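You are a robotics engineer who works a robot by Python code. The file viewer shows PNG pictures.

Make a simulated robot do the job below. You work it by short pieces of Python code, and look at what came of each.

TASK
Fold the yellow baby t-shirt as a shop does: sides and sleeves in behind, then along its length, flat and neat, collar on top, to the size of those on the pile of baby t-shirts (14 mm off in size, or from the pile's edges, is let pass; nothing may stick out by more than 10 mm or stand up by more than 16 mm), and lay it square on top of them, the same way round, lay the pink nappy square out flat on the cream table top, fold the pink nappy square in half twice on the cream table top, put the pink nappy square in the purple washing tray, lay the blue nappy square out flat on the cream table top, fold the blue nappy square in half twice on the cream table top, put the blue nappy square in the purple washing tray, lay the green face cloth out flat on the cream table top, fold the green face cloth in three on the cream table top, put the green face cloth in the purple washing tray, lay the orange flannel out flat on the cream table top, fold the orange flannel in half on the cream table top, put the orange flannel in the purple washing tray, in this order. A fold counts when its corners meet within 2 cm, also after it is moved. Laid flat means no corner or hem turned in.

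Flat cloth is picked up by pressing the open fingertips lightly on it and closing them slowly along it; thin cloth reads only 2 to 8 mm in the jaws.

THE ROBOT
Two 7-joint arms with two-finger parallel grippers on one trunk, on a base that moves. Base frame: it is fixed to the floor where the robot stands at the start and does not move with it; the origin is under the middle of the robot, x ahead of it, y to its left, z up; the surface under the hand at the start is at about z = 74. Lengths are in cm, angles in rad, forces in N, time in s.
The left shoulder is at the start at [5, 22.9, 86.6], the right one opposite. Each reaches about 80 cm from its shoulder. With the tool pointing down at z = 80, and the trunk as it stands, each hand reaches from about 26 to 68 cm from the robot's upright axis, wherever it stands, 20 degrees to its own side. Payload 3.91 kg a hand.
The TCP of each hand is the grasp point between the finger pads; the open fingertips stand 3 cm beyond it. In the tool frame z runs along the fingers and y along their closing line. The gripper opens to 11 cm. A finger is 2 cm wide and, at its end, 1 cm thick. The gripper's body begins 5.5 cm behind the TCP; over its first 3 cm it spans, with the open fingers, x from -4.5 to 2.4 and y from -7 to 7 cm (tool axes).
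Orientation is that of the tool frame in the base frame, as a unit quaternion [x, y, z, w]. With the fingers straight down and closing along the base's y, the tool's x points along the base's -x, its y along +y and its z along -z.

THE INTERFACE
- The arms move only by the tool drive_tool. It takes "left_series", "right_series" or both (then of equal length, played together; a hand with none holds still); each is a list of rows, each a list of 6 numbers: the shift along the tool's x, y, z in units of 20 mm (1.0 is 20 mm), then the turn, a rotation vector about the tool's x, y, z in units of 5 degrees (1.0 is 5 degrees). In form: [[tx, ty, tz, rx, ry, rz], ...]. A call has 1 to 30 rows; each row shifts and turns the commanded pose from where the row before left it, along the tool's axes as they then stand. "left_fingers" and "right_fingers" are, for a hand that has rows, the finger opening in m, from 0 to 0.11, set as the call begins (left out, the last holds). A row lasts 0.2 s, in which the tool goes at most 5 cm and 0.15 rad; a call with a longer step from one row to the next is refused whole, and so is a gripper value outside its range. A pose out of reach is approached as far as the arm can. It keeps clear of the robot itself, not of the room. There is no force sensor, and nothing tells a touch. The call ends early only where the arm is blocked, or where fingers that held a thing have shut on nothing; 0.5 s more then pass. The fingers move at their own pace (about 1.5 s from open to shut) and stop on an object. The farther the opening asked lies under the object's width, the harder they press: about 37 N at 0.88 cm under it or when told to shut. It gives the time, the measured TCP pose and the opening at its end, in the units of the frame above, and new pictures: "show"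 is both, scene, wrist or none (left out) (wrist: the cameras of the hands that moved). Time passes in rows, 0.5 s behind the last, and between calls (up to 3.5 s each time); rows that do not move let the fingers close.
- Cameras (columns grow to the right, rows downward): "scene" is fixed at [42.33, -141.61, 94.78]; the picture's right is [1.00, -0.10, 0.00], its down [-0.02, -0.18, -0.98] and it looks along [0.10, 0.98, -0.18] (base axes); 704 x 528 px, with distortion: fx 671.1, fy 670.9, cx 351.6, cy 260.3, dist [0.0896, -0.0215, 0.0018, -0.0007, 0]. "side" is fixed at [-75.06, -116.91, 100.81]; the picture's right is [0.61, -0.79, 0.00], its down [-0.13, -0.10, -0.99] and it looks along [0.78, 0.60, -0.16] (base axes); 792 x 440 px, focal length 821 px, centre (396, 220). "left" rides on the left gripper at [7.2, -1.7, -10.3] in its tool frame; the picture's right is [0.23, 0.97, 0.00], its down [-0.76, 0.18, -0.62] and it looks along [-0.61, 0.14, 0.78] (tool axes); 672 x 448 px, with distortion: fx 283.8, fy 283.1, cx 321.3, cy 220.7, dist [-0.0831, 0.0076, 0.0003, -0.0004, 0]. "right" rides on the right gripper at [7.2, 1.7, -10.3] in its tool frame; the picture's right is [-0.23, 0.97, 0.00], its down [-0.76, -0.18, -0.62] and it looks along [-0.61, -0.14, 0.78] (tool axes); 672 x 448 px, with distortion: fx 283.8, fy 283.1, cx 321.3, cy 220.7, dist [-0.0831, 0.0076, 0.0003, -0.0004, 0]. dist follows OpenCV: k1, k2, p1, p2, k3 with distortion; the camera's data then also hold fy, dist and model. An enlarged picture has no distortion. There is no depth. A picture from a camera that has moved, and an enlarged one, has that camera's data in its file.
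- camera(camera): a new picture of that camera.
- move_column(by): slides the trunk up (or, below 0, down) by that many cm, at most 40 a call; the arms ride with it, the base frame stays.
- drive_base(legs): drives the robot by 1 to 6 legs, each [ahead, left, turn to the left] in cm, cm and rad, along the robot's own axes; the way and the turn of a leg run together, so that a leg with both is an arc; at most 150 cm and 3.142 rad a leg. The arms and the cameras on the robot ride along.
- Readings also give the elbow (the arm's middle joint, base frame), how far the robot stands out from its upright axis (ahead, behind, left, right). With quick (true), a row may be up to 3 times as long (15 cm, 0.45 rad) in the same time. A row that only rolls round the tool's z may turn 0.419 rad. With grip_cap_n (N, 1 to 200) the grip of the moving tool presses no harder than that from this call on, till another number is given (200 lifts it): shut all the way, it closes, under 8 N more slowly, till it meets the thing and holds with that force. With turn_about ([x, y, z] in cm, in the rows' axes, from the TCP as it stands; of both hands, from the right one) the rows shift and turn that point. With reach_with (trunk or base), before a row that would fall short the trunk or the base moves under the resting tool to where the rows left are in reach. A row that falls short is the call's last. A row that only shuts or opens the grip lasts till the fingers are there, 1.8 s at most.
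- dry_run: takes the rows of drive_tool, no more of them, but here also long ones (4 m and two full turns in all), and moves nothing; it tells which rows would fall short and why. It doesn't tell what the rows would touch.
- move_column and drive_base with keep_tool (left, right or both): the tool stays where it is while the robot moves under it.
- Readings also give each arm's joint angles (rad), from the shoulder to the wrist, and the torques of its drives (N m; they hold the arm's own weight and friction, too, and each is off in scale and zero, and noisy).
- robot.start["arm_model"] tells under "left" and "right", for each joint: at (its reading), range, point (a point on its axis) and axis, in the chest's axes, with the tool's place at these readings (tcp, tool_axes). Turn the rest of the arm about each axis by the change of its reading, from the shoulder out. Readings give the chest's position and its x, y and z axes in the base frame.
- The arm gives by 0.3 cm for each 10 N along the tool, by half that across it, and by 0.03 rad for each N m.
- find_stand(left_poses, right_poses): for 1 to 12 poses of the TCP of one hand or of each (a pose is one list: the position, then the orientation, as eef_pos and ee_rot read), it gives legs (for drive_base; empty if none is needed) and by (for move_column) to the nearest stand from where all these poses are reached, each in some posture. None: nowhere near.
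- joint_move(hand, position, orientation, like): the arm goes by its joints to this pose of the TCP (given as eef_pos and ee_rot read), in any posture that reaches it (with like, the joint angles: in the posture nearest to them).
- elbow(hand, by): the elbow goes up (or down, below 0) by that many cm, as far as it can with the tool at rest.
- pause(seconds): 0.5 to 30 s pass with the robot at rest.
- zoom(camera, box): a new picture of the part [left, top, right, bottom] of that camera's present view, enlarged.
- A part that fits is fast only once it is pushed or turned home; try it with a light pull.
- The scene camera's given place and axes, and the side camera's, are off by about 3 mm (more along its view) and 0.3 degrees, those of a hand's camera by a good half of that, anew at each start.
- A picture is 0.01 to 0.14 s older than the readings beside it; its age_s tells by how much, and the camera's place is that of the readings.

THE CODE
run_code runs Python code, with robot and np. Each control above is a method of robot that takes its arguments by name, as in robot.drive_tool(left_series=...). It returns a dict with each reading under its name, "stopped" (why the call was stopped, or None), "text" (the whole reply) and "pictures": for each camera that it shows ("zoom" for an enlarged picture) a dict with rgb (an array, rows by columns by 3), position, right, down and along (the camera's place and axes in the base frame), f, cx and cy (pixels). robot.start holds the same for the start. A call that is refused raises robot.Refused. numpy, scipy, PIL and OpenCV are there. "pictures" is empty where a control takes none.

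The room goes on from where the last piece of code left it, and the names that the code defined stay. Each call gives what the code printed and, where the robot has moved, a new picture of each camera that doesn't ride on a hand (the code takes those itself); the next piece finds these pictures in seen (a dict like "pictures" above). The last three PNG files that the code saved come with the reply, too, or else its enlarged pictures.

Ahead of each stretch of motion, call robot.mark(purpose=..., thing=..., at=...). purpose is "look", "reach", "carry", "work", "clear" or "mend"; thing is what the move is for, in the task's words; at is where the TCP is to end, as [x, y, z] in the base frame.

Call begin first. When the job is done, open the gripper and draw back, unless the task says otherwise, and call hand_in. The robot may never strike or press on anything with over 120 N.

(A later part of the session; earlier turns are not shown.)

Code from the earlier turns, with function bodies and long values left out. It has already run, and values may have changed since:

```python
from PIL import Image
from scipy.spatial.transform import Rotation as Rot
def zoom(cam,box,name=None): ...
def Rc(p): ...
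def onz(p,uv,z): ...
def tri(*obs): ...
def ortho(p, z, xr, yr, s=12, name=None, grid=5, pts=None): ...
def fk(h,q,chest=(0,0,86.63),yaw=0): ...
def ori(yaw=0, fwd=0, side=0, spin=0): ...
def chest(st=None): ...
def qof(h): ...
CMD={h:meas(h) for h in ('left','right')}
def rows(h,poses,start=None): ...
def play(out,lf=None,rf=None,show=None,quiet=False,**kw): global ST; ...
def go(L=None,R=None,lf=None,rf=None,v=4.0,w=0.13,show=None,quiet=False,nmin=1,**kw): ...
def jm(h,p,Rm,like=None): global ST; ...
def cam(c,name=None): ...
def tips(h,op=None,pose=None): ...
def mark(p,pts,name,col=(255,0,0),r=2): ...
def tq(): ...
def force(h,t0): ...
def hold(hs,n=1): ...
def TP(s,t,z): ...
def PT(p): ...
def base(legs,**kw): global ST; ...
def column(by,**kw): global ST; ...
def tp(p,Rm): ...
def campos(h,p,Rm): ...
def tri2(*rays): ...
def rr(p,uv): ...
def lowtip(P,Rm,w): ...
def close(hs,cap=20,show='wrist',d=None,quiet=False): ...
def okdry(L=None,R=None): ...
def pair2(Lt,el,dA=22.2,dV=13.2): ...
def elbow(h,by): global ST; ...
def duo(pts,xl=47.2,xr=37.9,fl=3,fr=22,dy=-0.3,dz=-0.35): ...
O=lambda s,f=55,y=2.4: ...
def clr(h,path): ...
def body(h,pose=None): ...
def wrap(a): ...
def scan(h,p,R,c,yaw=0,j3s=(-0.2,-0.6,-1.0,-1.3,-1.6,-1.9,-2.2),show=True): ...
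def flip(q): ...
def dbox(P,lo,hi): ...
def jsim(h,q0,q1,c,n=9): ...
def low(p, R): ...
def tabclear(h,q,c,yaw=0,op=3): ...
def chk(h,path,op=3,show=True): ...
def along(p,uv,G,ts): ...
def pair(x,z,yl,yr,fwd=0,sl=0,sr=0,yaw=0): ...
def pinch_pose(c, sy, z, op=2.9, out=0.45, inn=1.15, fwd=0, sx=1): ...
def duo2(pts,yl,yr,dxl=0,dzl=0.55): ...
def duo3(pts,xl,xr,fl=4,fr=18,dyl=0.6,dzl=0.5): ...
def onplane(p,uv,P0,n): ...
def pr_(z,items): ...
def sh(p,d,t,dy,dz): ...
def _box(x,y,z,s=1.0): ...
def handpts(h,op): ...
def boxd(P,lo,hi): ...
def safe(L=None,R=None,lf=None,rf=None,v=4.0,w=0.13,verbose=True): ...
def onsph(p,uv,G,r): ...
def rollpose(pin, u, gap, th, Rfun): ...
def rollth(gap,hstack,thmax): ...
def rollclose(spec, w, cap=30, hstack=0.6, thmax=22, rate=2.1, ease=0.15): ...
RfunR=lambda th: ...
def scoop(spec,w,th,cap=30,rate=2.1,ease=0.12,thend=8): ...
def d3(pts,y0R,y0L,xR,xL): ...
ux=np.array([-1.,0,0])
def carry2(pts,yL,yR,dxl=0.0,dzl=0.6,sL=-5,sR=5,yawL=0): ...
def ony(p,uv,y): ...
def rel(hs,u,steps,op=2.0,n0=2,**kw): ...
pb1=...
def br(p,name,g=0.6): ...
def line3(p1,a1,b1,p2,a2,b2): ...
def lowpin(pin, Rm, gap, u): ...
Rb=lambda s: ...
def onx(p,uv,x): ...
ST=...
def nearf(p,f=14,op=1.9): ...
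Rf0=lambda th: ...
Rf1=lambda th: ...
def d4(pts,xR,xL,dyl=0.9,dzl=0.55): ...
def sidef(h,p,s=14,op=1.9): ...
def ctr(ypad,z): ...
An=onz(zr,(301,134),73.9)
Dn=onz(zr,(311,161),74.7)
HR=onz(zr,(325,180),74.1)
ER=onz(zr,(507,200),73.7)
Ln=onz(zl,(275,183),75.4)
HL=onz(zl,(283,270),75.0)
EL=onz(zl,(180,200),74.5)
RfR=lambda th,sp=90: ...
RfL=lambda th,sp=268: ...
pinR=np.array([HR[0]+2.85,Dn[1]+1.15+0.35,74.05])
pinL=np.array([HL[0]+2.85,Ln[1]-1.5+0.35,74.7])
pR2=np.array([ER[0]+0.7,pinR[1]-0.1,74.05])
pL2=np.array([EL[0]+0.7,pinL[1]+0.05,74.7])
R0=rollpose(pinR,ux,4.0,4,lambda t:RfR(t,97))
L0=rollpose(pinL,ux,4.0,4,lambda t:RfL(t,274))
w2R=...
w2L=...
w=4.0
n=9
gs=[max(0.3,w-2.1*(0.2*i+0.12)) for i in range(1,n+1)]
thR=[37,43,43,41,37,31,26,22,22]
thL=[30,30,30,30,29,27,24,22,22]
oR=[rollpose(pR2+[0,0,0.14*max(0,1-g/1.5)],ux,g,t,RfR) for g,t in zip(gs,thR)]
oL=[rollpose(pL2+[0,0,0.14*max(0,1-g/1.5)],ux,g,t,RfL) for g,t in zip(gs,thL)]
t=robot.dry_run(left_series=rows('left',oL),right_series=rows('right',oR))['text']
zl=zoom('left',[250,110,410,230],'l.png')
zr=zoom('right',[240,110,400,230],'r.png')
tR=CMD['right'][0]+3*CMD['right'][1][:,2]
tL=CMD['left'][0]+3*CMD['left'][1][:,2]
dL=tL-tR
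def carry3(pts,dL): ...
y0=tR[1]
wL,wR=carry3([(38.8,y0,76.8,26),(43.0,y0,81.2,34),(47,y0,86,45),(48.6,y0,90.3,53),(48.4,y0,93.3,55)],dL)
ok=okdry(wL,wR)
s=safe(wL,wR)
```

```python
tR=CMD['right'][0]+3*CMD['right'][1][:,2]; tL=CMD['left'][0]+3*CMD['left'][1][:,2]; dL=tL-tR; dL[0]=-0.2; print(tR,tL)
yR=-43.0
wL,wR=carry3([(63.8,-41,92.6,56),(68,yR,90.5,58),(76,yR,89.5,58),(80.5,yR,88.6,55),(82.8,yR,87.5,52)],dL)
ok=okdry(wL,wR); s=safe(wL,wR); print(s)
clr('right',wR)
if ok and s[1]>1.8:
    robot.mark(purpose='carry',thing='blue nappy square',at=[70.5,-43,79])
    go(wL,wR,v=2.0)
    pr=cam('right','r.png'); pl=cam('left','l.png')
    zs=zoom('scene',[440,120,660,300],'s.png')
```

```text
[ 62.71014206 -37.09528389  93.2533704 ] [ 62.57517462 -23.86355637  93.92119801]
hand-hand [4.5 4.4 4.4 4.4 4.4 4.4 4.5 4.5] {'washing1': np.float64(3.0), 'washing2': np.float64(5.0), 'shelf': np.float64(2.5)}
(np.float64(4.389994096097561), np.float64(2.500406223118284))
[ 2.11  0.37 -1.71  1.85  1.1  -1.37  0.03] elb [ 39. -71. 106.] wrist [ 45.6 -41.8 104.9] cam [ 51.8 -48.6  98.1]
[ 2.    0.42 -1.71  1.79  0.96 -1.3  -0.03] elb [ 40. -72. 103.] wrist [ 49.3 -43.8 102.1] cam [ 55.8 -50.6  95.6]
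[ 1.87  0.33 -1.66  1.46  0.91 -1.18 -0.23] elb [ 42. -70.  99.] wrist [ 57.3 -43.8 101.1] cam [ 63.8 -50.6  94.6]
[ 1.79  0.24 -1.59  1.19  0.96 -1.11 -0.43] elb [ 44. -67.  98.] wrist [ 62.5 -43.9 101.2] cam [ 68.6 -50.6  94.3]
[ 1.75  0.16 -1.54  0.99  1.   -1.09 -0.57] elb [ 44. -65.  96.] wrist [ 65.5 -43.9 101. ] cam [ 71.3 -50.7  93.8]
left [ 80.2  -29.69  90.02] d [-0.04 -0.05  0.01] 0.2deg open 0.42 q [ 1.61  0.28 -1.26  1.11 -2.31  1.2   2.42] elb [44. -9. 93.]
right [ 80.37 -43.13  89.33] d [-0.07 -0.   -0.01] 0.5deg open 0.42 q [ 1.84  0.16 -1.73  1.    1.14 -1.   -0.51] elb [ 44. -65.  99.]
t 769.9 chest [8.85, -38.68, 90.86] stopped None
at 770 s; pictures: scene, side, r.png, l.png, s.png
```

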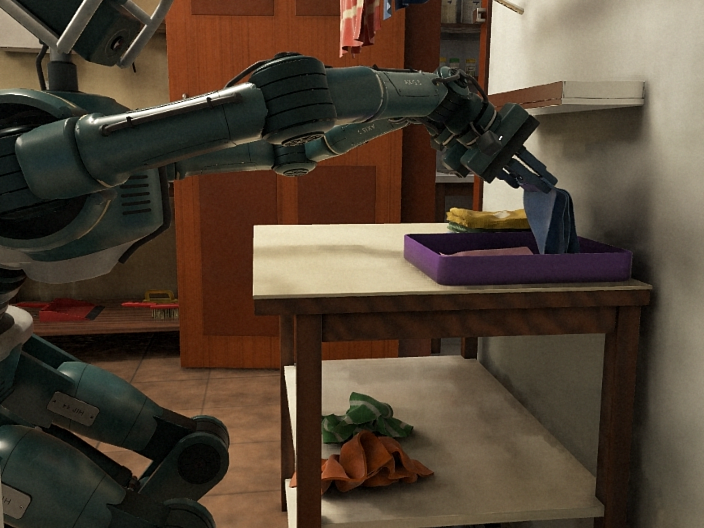

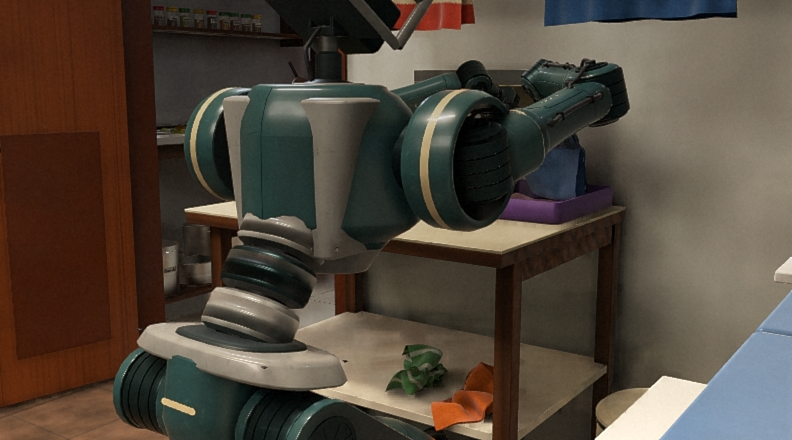

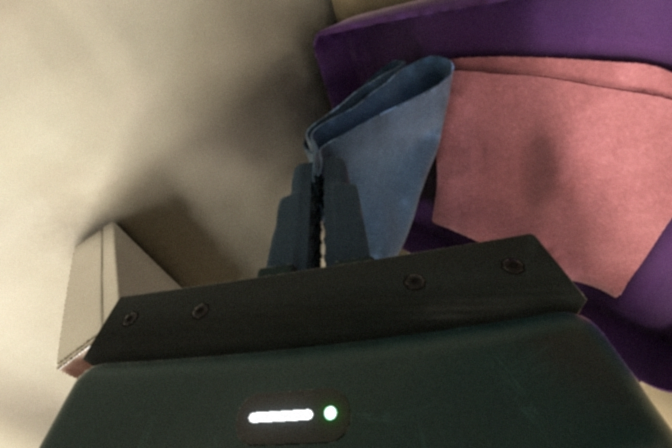

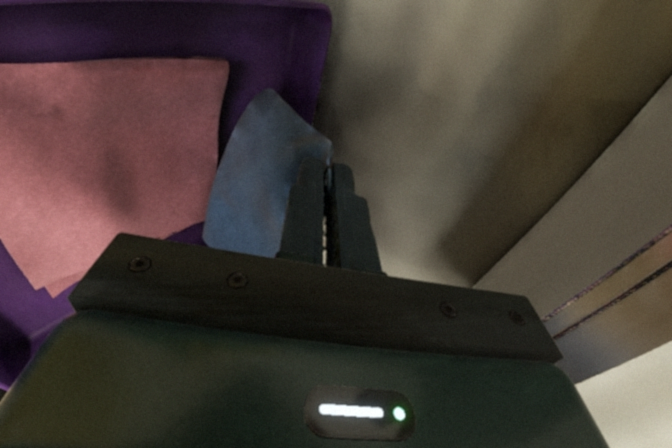

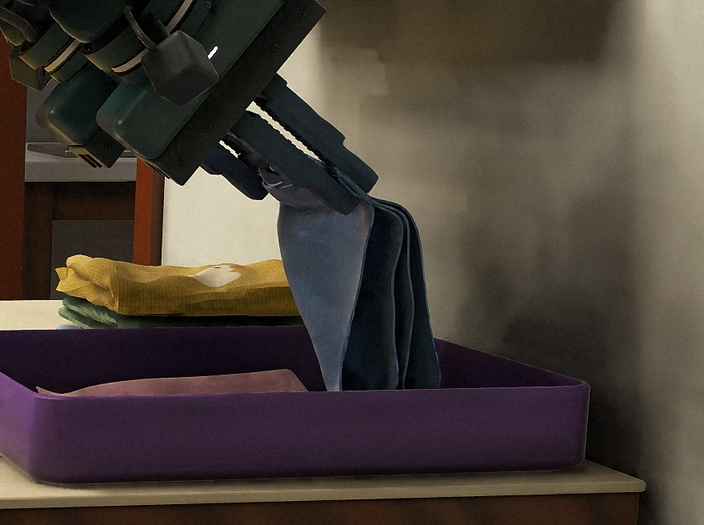

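```python
def trayclr(h,pose,op):
    p,R=pose; hw=7.0
    loc=[[sx,s*(op/2+1),sz] for sx in (-1,1) for s in (-1,1) for sz in (3,1,-1,-3,-5)]+[[sx,sy,sz] for sx in (-2.5,0,2.4) for sy in np.linspace(-hw,hw,15) for sz in (-5.5,-7,-8.5,-10.5)]+[[-4.5,sy,sz] for sy in (-2,0,2) for sz in (-7,-11)]
    P=np.array([p+R@np.array(l) for l in loc])
    B=[((63.0,-48.5,74),(64.8,-24.3,78.7)),((63,-48.6,74),(93,-47.0,78.7)),((63,-25.8,74),(93,-24.2,78.7)),((91.5,-48.6,74),(93.2,-24.2,78.7))]
    return [round(float(dbox(P,*b)),1) for b in B]+[round(float(P[:,2].min()),1)]
wL,wR=carry3([(81.7,yR,85.9,50),(79.4,yR,83.4,47),(76.7,yR,80.5,44),(74.3,yR,78.1,42),(73.2,yR,77.0,41)],dL)
print(trayclr('right',wR[-1],2),trayclr('left',wL[-1],2))
ok=okdry(wL,wR); s=safe(wL,wR); print(s)
if ok and s[1]>1.8 and min(trayclr('right',wR[-1],2)[:4])>0.8:
    go(wL,wR,v=1.5)
    pr=cam('right','r.png'); pl=cam('left','l.png')
    zs=zoom('scene',[400,160,620,300],'s.png')
```

```text
[0.6, 1.6, 14.0, 16.8, 75.6] [1.0, 14.3, 1.6, 17.0, 76.3]
hand-hand [4.6 4.7 4.7 4.8 4.8] {'shelf': np.float64(3.8)}
(np.float64(4.593954312555774), np.float64(3.8239800527578036))
at 770 s; pictures: scene, side
```

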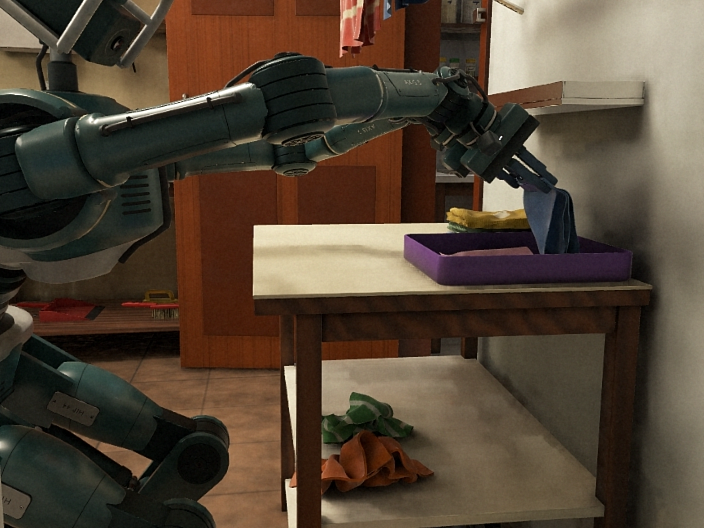

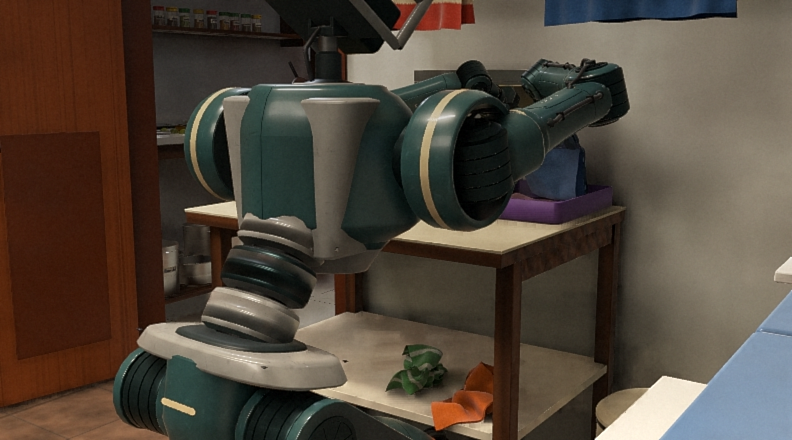

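```python
wL,wR=carry3([(81.7,yR,85.9,50),(79.4,yR,83.4,46),(76.7,yR,80.5,42),(74.3,yR,78.1,39),(73.2,yR,77.0,37)],dL)
print(trayclr('right',wR[-1],2),trayclr('left',wL[-1],2))
ok=okdry(wL,wR); s=safe(wL,wR); print(s)
if ok and s[1]>1.8 and min(trayclr('right',wR[-1],2)[:4])>0.8:
    go(wL,wR,v=1.5)
    pr=cam('right','r.png'); pl=cam('left','l.png')
    zs=zoom('scene',[400,160,620,300],'s.png')
```

```text
[0.9, 1.7, 14.2, 16.7, 75.7] [1.5, 14.6, 1.9, 16.9, 76.4]
hand-hand [4.6 4.7 4.8 4.9 4.9] {'shelf': np.float64(3.8)}
(np.float64(4.593116907545841), np.float64(3.8022996665903546))
left [ 71.17 -29.55  80.1 ] d [-0.02  0.05  0.04] 0.1deg open 0.42 q [ 1.48  0.44 -1.29  1.48 -2.19  1.4   2.57] elb [43. -4. 89.]
right [ 71.35 -43.2   79.39] d [-0.04 -0.03 -0.  ] 0.2deg open 0.42 q [ 1.8   0.3  -1.79  1.39  1.24 -1.12 -0.34] elb [ 43. -69.  97.]
t 772.8 chest [8.86, -38.66, 90.74] stopped None
at 773 s; pictures: scene, side, r.png, l.png, s.png
```

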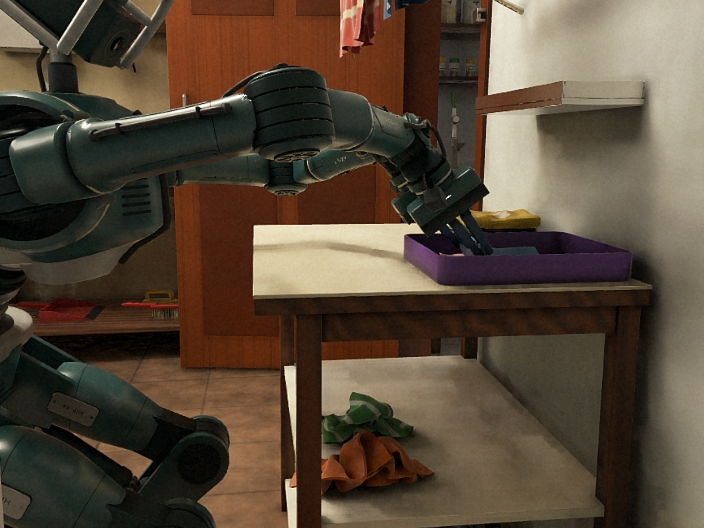

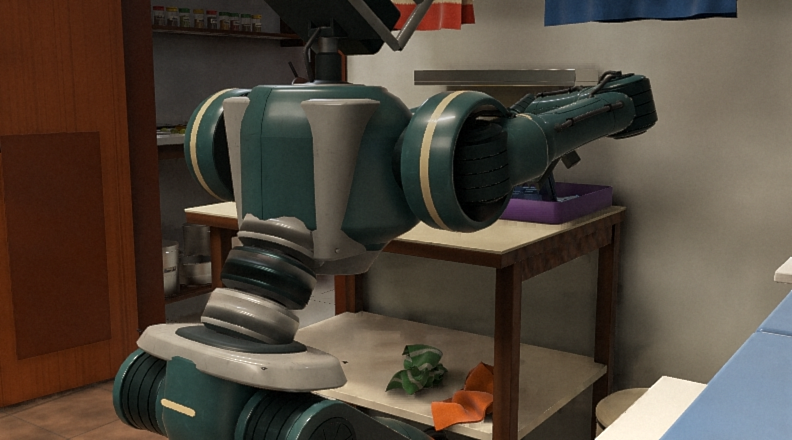

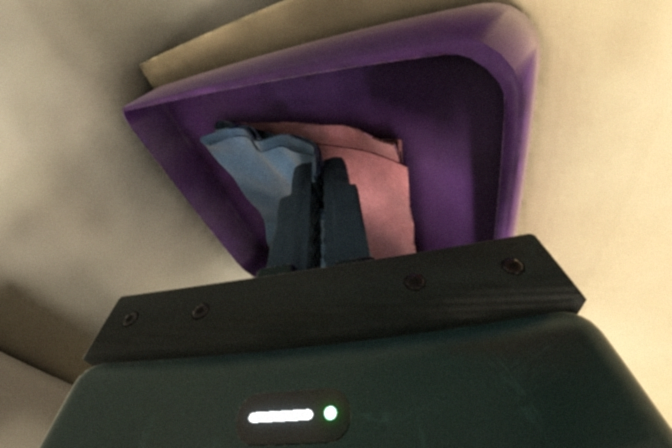

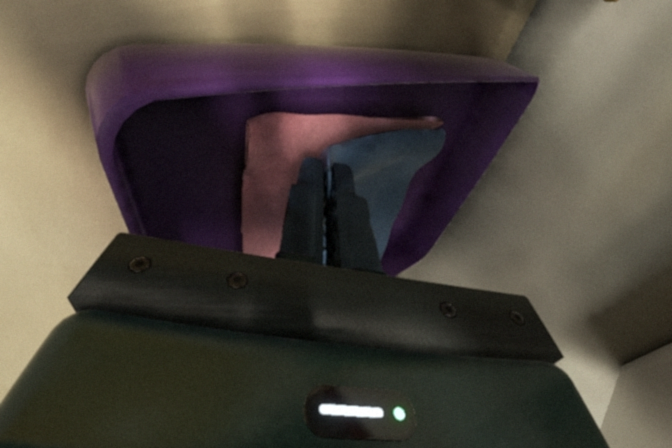

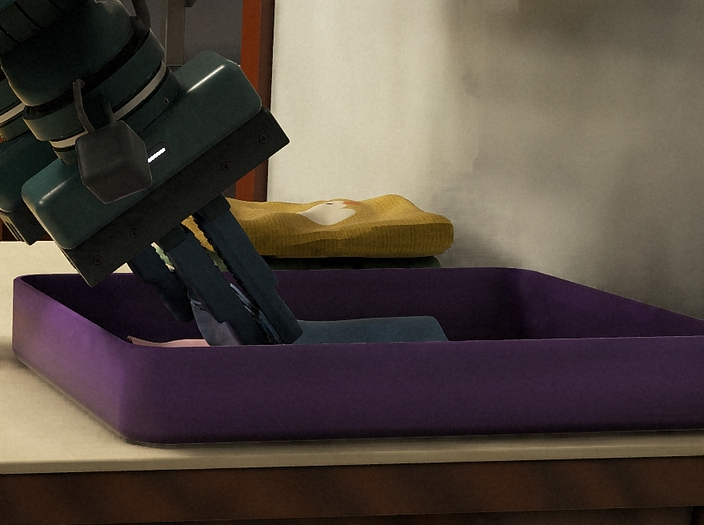

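```python
zr=zoom('right',[185,100,345,207]); br(zr,'r.png'); zl=zoom('left',[310,95,470,202]); br(zl,'l.png')
ortho(zr,76,(68,90),(-48,-36),s=36,name='o.png',grid=2);
```

```text
at 773 s; pictures: r.png, l.png, o.png
```

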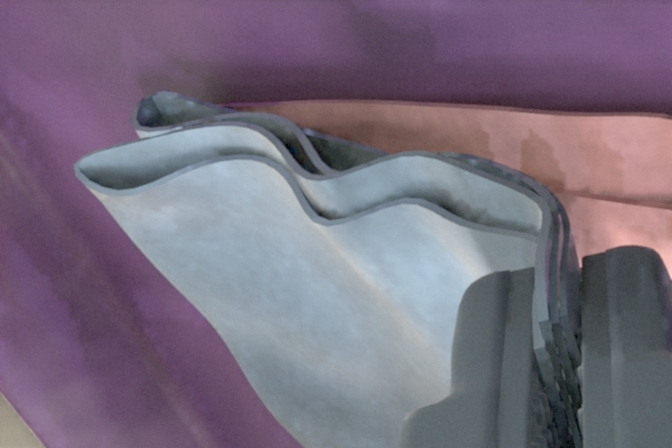

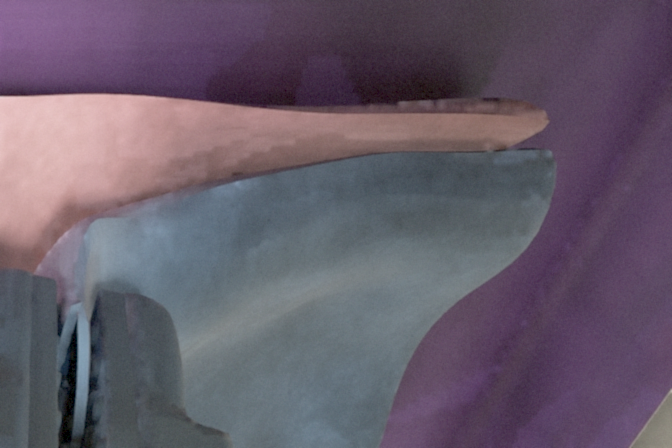

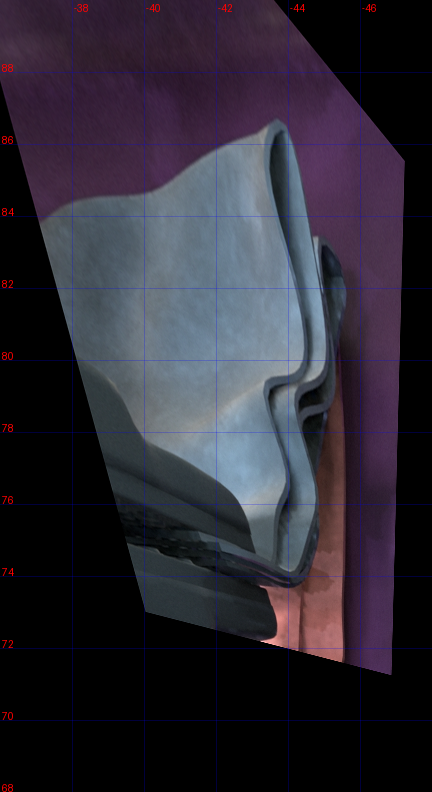

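```python
wL,wR=carry3([(71.8,yR,77.3,38),(70.5,yR,77.0,39)],dL)
print(trayclr('right',wR[-1],2),trayclr('left',wL[-1],2))
if okdry(wL,wR):
    go(wL,wR,v=0.8)
zr=zoom('right',[175,100,345,213]); br(zr,'r.png'); zl=zoom('left',[310,95,470,202]); br(zl,'l.png')
ortho(zr,76,(66,90),(-48,-36),s=32,name='o.png',grid=2);
```

```text
[1.6, 2.7, 14.1, 19.4, 75.7] [1.6, 14.4, 2.9, 19.6, 76.4]
left [ 68.35 -29.58  79.94] d [-0.06  0.03 -0.05] 0.2deg open 0.42 q [ 1.46  0.5  -1.3   1.64 -2.24  1.43  2.66] elb [42. -3. 88.]
right [ 68.61 -43.15  79.41] d [-0.    0.01  0.08] 0.2deg open 0.42 q [ 1.82  0.35 -1.8   1.55  1.17 -1.15 -0.22] elb [ 43. -71.  98.]
t 774.1 chest [8.86, -38.66, 90.74] stopped None
at 774 s; pictures: scene, side, r.png, l.png, o.png
```

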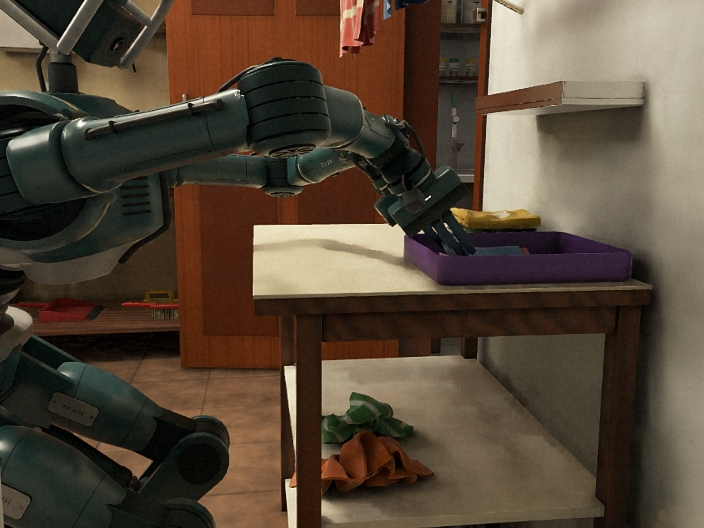

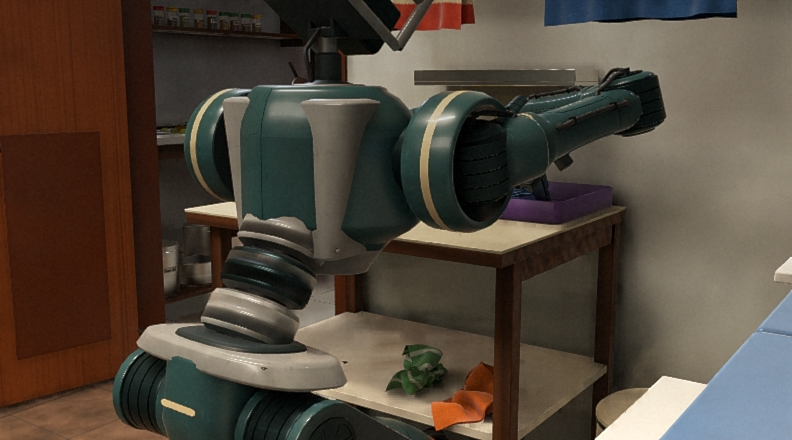

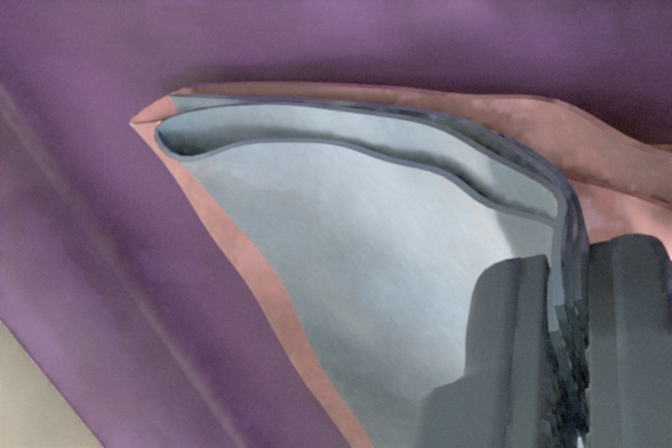

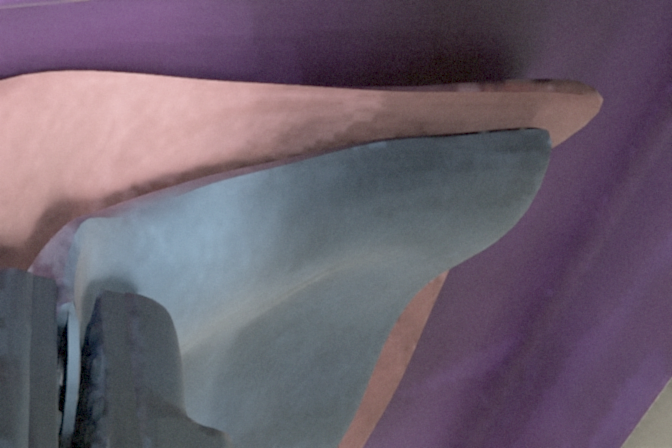

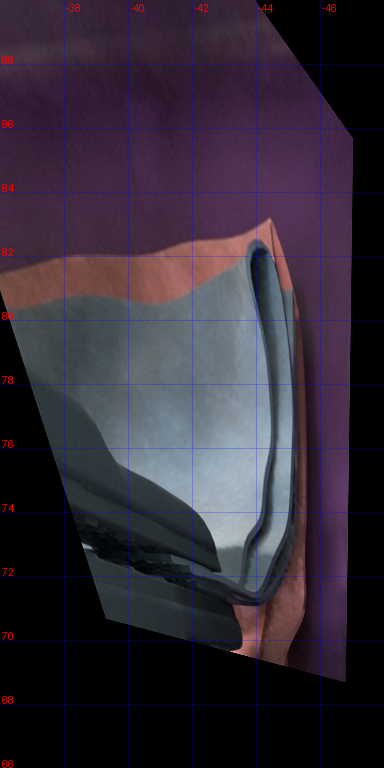

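```python
robot.mark(purpose='clear',thing='blue nappy square',at=[65.3,-43,86])
rel(['left','right'],(-1,0,0),[(0.0,0.3),(0.2,0.55),(0.8,0.95),(1.6,1.6),(2.4,2.8),(3.0,4.4),(3.2,6.0),(3.3,7.0)],op=3.2,n0=0)
pr=cam('right'); pl=cam('left','l.png')
zr=zoom('right',[190,50,430,210]); br(zr,'r.png',0.8)
zs=zoom('scene',[420,215,560,275],'s.png')
```

```text
left [ 65.07 -29.56  86.99] d [-0.04  0.05 -0.  ] 0.2deg open 3.22 q [ 1.58  0.51 -1.24  1.73 -2.12  1.58  2.69] elb [42. -2. 92.]
right [ 65.22 -43.15  86.32] d [-0.09  0.01 -0.01] 0.2deg open 3.22 q [ 1.95  0.39 -1.73  1.65  1.27 -1.27 -0.21] elb [ 41. -72. 101.]
t 776.1 chest [8.87, -38.67, 90.85] stopped None
at 776 s; pictures: scene, side, l.png, r.png, s.png
```

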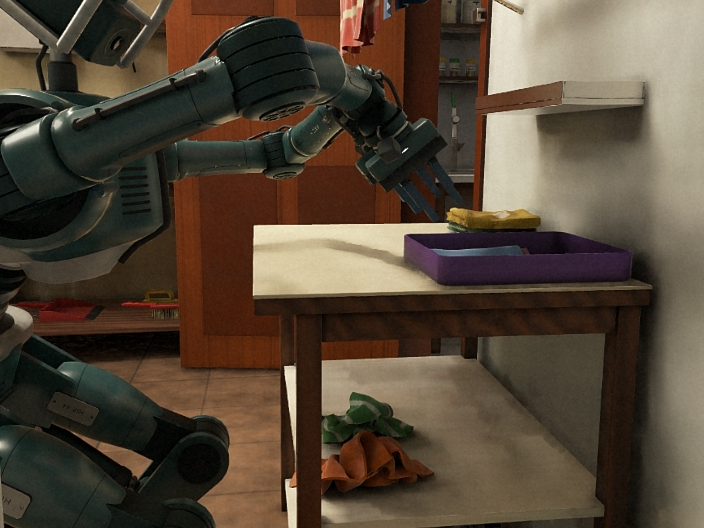

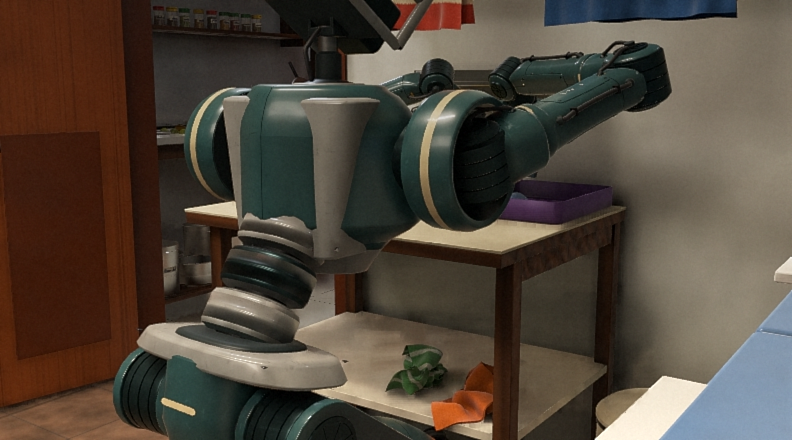

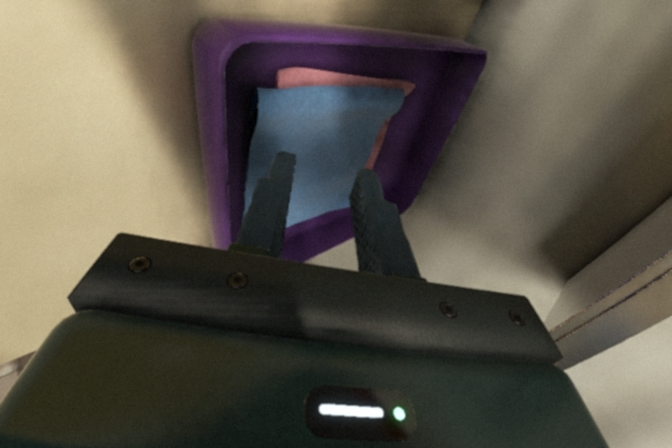

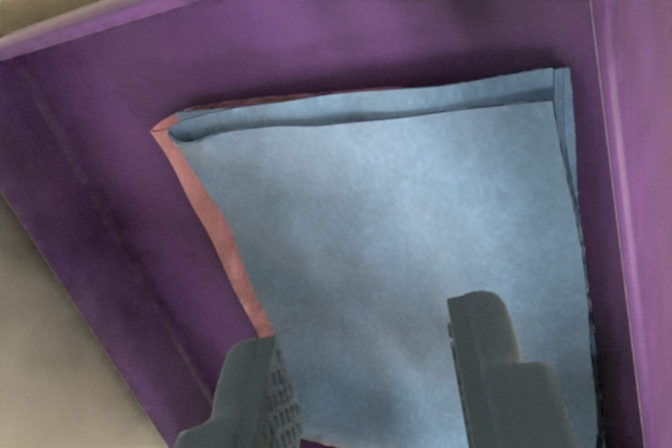

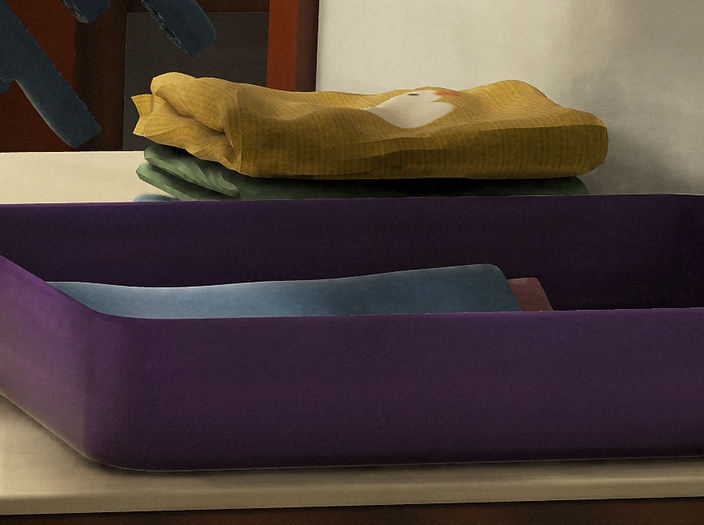

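```python
pr_(zr,[('D',(553,101),76.2),('C',(554,68),75.9),('B',(562,68),75.6),('A',(570,68),75.3),('fold',(168,132),76)])
print('left-far top',tri((pl,(404,90)),(zs,(497,265))))
robot.mark(purpose='reach',thing='green face cloth',at=[46,-20,42])
bx,by,bh=ST['robot x, y, heading']
base([[-6.0-bx,-25.0-by,-bh]])
ps=cam('scene'); pd2=cam('side')
zGd=zoom('side',[375,335,460,405]); br(zGd,'d.png',0.7); zGs=zoom('scene',[315,385,420,450]); br(zGs,'s.png',0.7)
```

```text
D [ 66.96 -44.85  76.2 ]
C [ 67.02 -45.47  75.9 ]
B [ 66.98 -45.36  75.6 ]
A [ 66.95 -45.24  75.3 ]
fold [ 82.64 -44.4   76.  ]
left-far top (array([ 83.12, -28.14,  76.69]), [0.29, 0.29])
[-6.21, -25.27, -0.003] [60.0, 30.0, 43.0, 39.0]
left [ 49.72 -15.99  86.94] d [0. 0. 0.] 0.0deg open 3.22 q [ 1.58  0.51 -1.24  1.74 -2.12  1.58  2.69] elb [27. 11. 92.]
right [ 49.92 -29.58  86.31] d [0. 0. 0.] 0.0deg open 3.22 q [ 1.95  0.39 -1.73  1.65  1.27 -1.27 -0.21] elb [ 26. -58. 101.]
t 778.1 chest [-6.48, -25.1, 90.86] stopped None
at 778 s; pictures: scene, side, d.png, s.png
```

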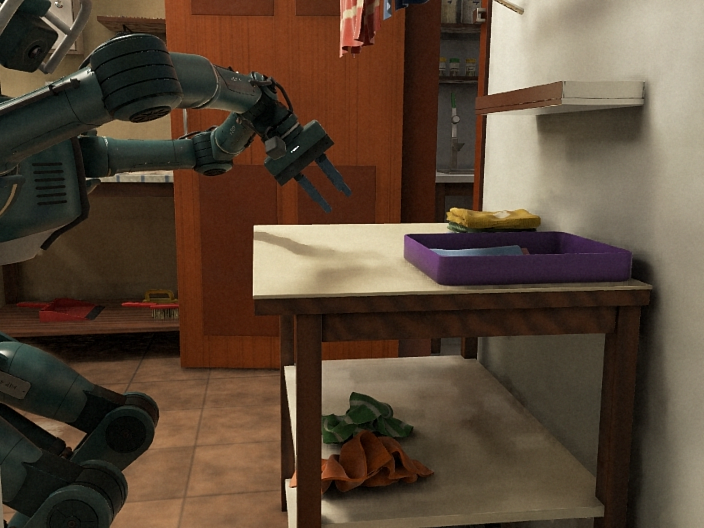

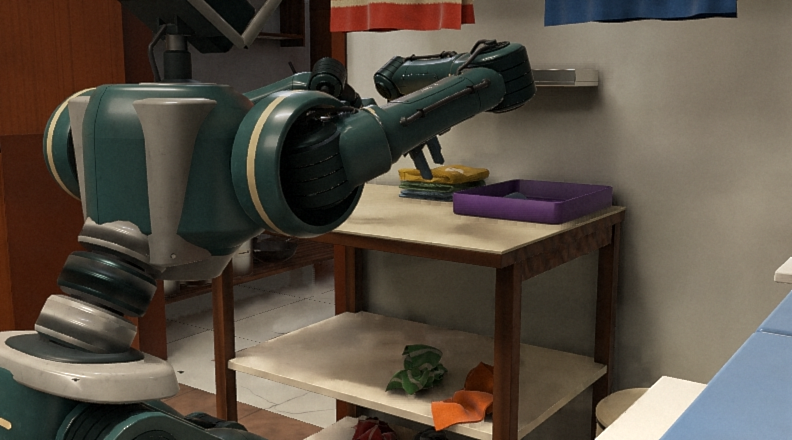

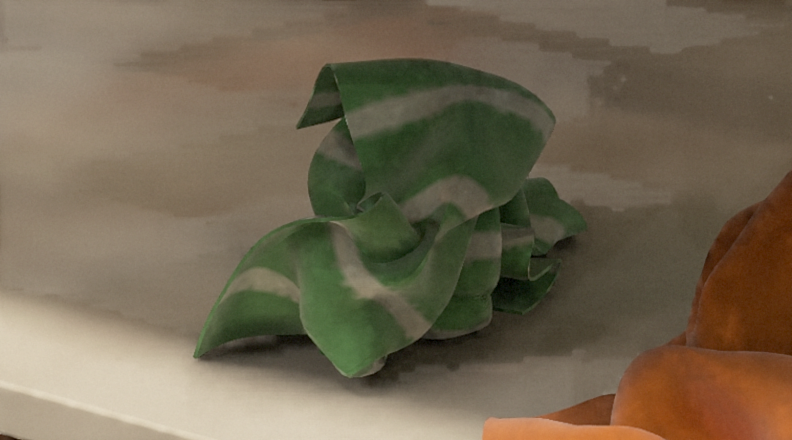

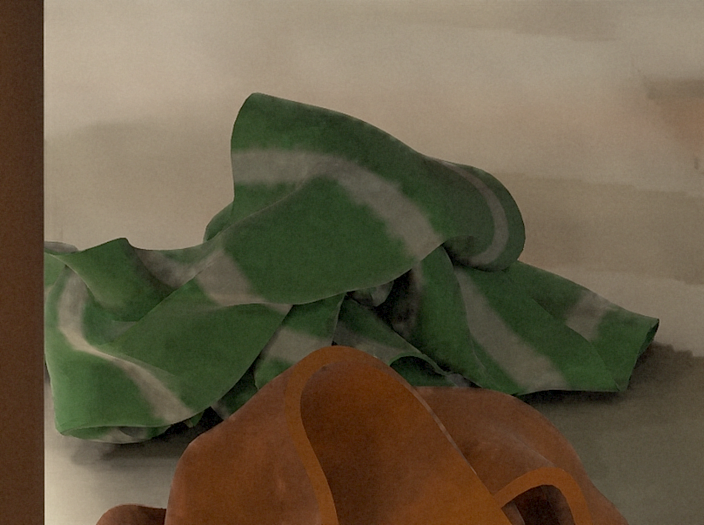

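```python
dy=-16.0
wR=[tp((41,-15+dy,83),ori(yaw=2,fwd=32,side=3,spin=112)),tp((31,-15+dy,78),ori(yaw=5,fwd=28,spin=140)),tp((31,-11+dy,66),ori(yaw=8,fwd=38,spin=168)),tp((39.5,-7+dy,49.5),ori(yaw=10,fwd=55,spin=180))]
wL=[tp((43,6+dy,84),ori(fwd=28,side=-12,spin=225)),tp((35,11+dy,84),ori(fwd=16,side=-24,spin=180)),tp((28,14+dy,83),ori(fwd=6,side=-35,spin=135)),tp((24,16+dy,79),ori(fwd=0,side=-46,spin=92))]
c_=chk('right',wR,3.4); c2=chk('left',wL,4); s=safe(wL,wR)
if min(c_,c2)>3 and min(s)>3 and okdry(wL,wR):
    go(wL,wR,lf=4.5,rf=3.4,v=4.2,w=0.14)
    print(tabclear('right',qof('right'),*chest())[0])
    pg1=cam('right','r.png')
    zg1=zoom('right',[240,0,480,160]); br(zg1,'b.png',0.65)
```

```text
[ 2.04  0.52 -1.72  2.    1.43 -1.36 -0.46] elb [ 23. -62. 103.] wr [ 29. -32. 102.] [7.5, 11.0, 50.3, 16.0, 43.3]
[ 2.08  0.49 -1.77  2.31  1.44 -1.38 -0.7 ] elb [ 23. -61. 104.] wr [ 21. -32.  97.] [6.6, 11.9, 49.1, 16.9, 41.1]
[ 1.73  0.26 -2.    2.32  0.8  -1.46 -0.87] elb [ 29. -54.  95.] wr [ 18. -29.  83.] [6.5, 9.7, 44.0, 17.6, 29.7]
[ 1.01  0.24 -1.96  1.71 -0.09 -1.33 -1.29] elb [ 24. -54.  74.] wr [ 22. -26.  62.] [6.8, 6.3, 38.7, 14.4, 10.9]
[ 1.76  0.87 -1.39  2.   -1.69  1.44  1.99] elb [20. 20. 95.] wr [ 33.  -6. 103.] [8.4, 11.4, 26.9, 34.9, 44.0]
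[ 1.76  1.21 -1.34  2.12 -1.3   1.38  1.03] elb [11. 26. 94.] wr [ 29.   4. 103.] [8.8, 12.9, 25.0, 39.8, 44.9]
[ 1.71  1.48 -1.34  2.19 -0.98  1.36  0.  ] elb [ 3. 28. 92.] wr [ 26.  11. 101.] [9.9, 15.0, 22.3, 44.5, 44.9]
[ 1.61  1.69 -1.48  2.2  -0.79  1.29 -1.09] elb [-3. 29. 91.] wr [24. 16. 94.] [9.8, 15.3, 19.5, 46.6, 42.5]
hand-hand [ 5.9  6.6  7.3  8.   8.6  9.2 10.  11.1 12.3 13.7 15.1 16.5 17.6 17.8
 18.2 18.6 18.6 18.8 19.2 19.7 20.6 21.9 23.5 24.9 25.7] {}
left [23.98  2.18 81.11] d [-0.02  0.02  0.03] 0.4deg open 4.51 q [ 1.22  1.7  -1.12  2.2  -0.76  1.25 -1.12] elb [-3. 29. 92.]
right [ 37.16 -23.36  51.28] d [0.08 0.07 0.06] 0.2deg open 3.22 q [ 1.26  0.09 -2.25  1.71  0.09 -1.33 -0.99] elb [ 28. -50.  80.]
t 783.7 chest [-6.52, -25.07, 90.88] stopped None
[6.7, 6.1, 38.6, 12.4, 11.0]
at 784 s; pictures: scene, side, r.png, b.png
```

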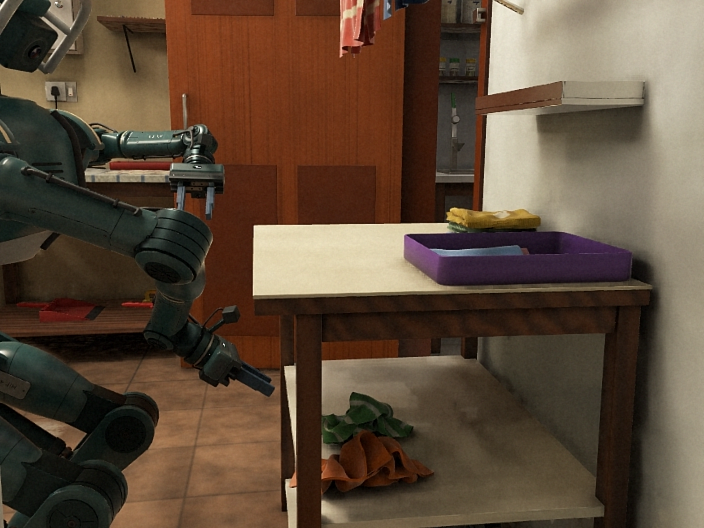

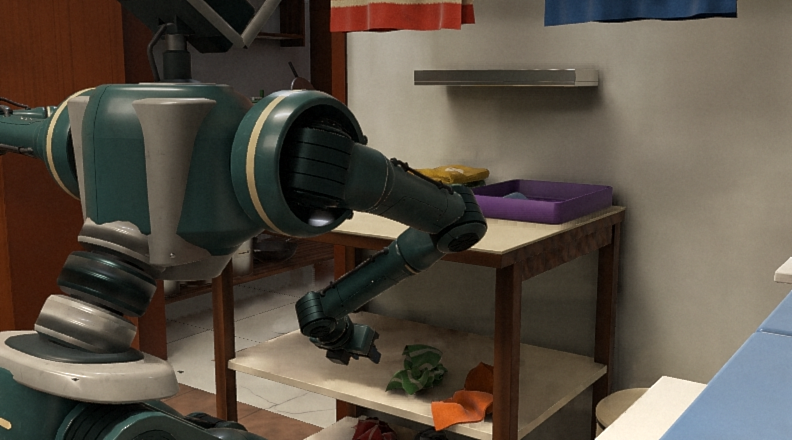

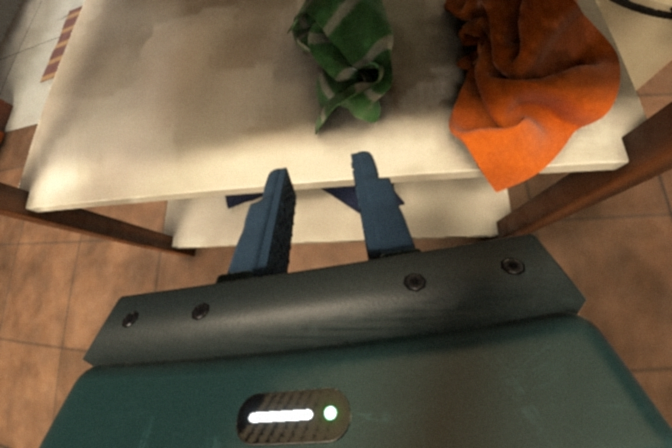

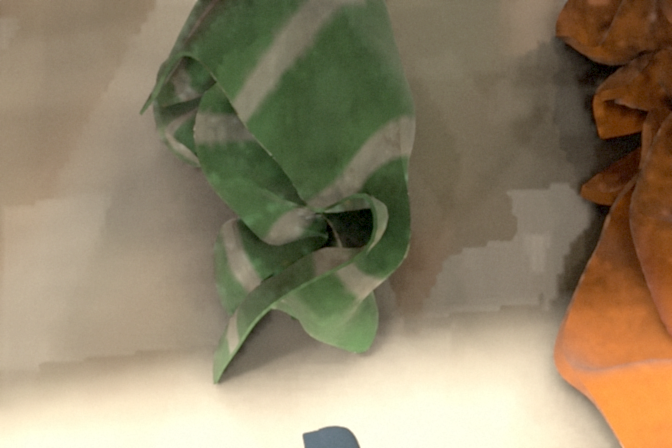

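```python
zg2=zoom('right',[295,70,395,140]); br(zg2,'a.png',0.65)
Image.fromarray((255*(pb1['rgb'][40:150,430:580]/255.)**0.65).astype(np.uint8)).resize((900,660),Image.LANCZOS).save('b.png')
zg3=zoom('side',[380,365,425,400]); br(zg3,'d.png',0.65)
print(tri((zg1,(217,383)),(pb1,(455,129))), tri((zg1,(217,383)),(pb1,(455,129)),(zGd,(195,357))))
print('top corner',tri((zg1,(141,113)),(zGd,(297,128))))
```

```text
(array([ 48.89, -20.19,  38.93]), [0.02, 0.02]) (array([ 48.33, -20.12,  39.82]), [0.28, 0.17, 0.14])
top corner (array([ 55.58, -18.53,  45.21]), [0.06, 0.06])
at 784 s; pictures: a.png, b.png, d.png
```

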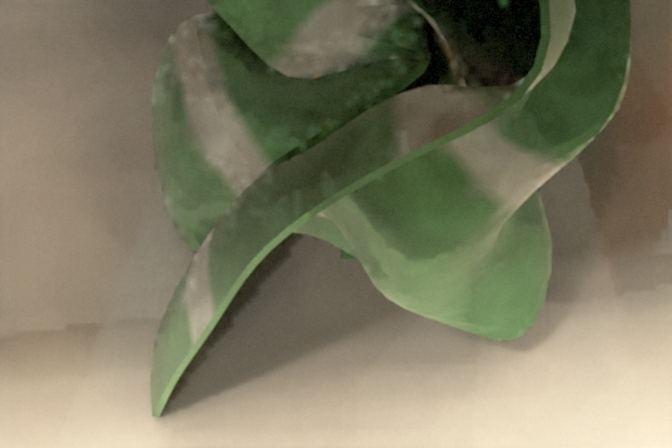

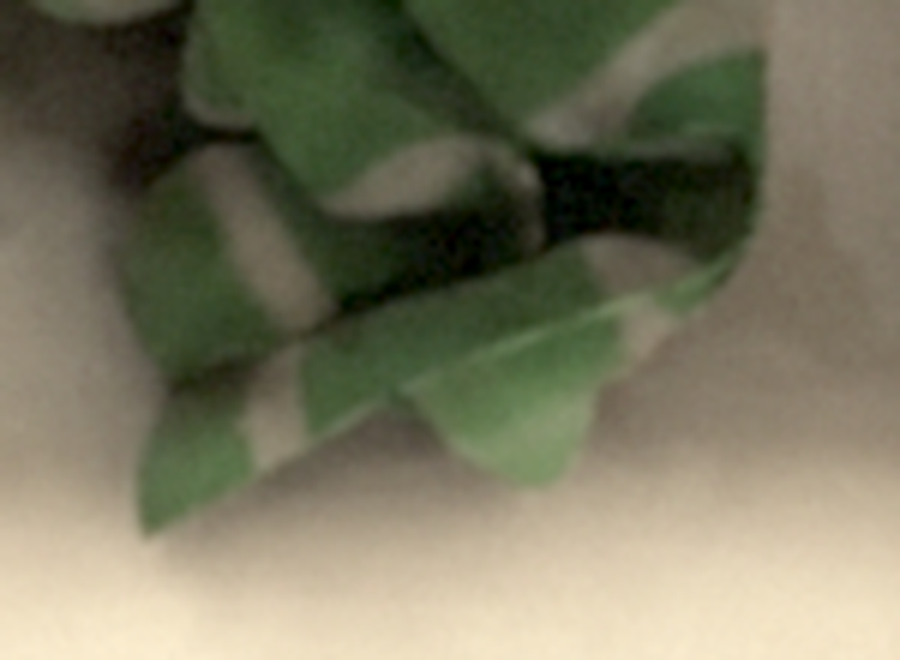

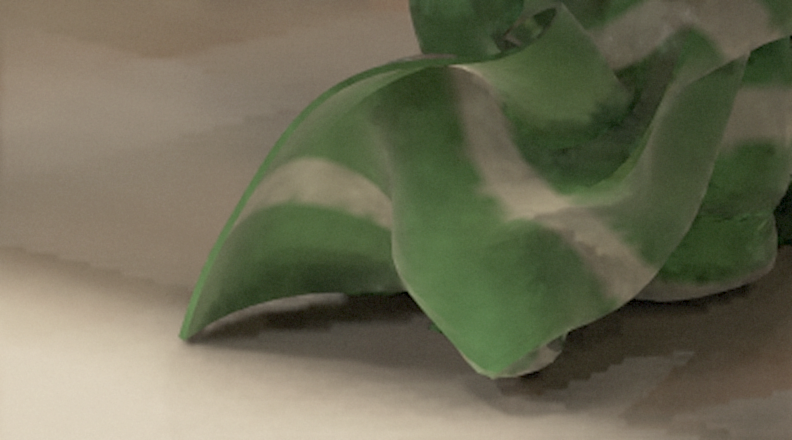

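```python
cp=lambda u,v:(430+u/6-0.4,40+v/6-0.4)
K=tri((zg2,(159,416)),(pb1,cp(147,537)))[0]; print('K',K)
S1=tri((zg2,(196,346)),(pb1,cp(262,470))); print('stripe at hem1',S1)
S2=tri((zg2,(312,210)),(pb1,cp(412,385))); print(S2)
print('h1',line3(zg2,(159,416),(196,346),zg3,(184,341),(230,222)),line3(zg2,(159,416),(196,346),pb1,cp(147,537),cp(262,470)))
print('h2',line3(zg2,(154,416),(151,370),zg3,(184,341),(260,305)),line3(zg2,(154,416),(151,370),pb1,cp(143,537),cp(137,470)))
print(tri((zg2,(159,416)),(zg3,(184,341))),tri((zg2,(196,346)),(zg3,(236,215))))
for z in (39.3,39.7,40.2): print(z,onz(zg2,(152,370),z).round(1),onz(zg2,(165,305),z).round(1))
```

```text
K [ 48.92 -20.13  38.83]
stripe at hem1 (array([ 48.59, -21.19,  41.13]), [0.03, 0.03])
(array([ 49.54, -23.05,  42.28]), [0.24, 0.24])
h1 [-0.09 -0.43  0.9 ] [ 0.13  0.41 -0.9 ]
h2 [ 0.99  0.12 -0.08] [-0.98 -0.07 -0.2 ]
(array([ 48.03, -20.36,  40.03]), [0.09, 0.09]) (array([ 47.68, -21.51,  42.45]), [0.05, 0.05])
39.3 [ 49.4 -20.1  39.3] [ 50.6 -20.3  39.3]
39.7 [ 49.2 -20.2  39.7] [ 50.3 -20.3  39.7]
40.2 [ 48.8 -20.3  40.2] [ 50.  -20.5  40.2]
at 784 s; pictures: none, as the robot has not moved
```

```python
from scipy.optimize import least_squares
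def fixj3(h,path,j3=None,op=3,show=True,c=None):
    cc,y=chest(); c=cc if c is None else c; q=qof(h).copy(); j3=q[2] if j3 is None else j3; m=99
    for p,R in path:
        def f(x):
            a,B,_,_=fk(h,np.insert(x,2,j3),c,y); return np.r_[(a-p)*3,Rot.from_matrix(B@R.T).as_rotvec()*100]
        s=least_squares(f,np.delete(q,2),max_nfev=60); q=np.insert(s.x,2,j3); d=tabclear(h,q,c,y,op)[0]; m=min(m,*d[:4])
        if show: print(q.round(2),'elb',fk(h,q,c,y)[2][3].round(0),d,'%.2f'%s.cost)
    return m
Rg=ori(yaw=2,fwd=52,side=14,spin=0)
Pg=np.array([50.2,-20.35,39.55])
wR=[tp((41.3,-22.8,47.8),ori(yaw=8,fwd=54,side=4,spin=135)),tp((43,-22.6,46.2),ori(yaw=6,fwd=54,side=7,spin=90)),tp((44.6,-22.3,44.7),ori(yaw=4,fwd=53,side=10,spin=45)),low(Pg-4.6*Rg[:,2],Rg)]
fin=low(Pg,Rg)
print(tips('right',2.6,fin).round(2))
print(fixj3('right',wR+[fin])); print(okdry(R=wR+[fin]))
```

```text
[[ 51.49 -21.95  40.76]
 [ 51.51 -22.72  40.57]
 [ 50.24 -21.61  39.24]
 [ 50.27 -22.39  39.04]
 [ 51.4  -19.43  41.39]
 [ 51.37 -18.65  41.59]
 [ 50.16 -19.09  39.86]
 [ 50.13 -18.31  40.06]]
[ 1.24  0.09 -2.25  1.61  0.08 -1.23 -0.13] elb [ 27. -49.  80.] [7.1, 8.3, 38.3, 11.8, 7.9] 0.00
[ 1.2   0.07 -2.25  1.51  0.06 -1.16  0.71] elb [ 27. -49.  79.] [6.9, 9.3, 39.7, 11.5, 5.8] 0.00
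[ 1.18  0.05 -2.25  1.4   0.07 -1.08  1.55] elb [ 27. -48.  78.] [6.5, 10.1, 37.6, 11.2, 4.5] 0.00
[ 1.15  0.   -2.25  1.23  0.07 -0.94  2.41] elb [ 26. -47.  77.] [5.8, 9.2, 36.5, 10.9, 3.3] 0.00
[ 1.06 -0.1  -2.25  0.91  0.08 -0.76  2.39] elb [ 25. -44.  75.] [6.1, 8.2, 35.6, 11.7, 0.5] 0.00
5.8
True
at 784 s; pictures: scene, side
```

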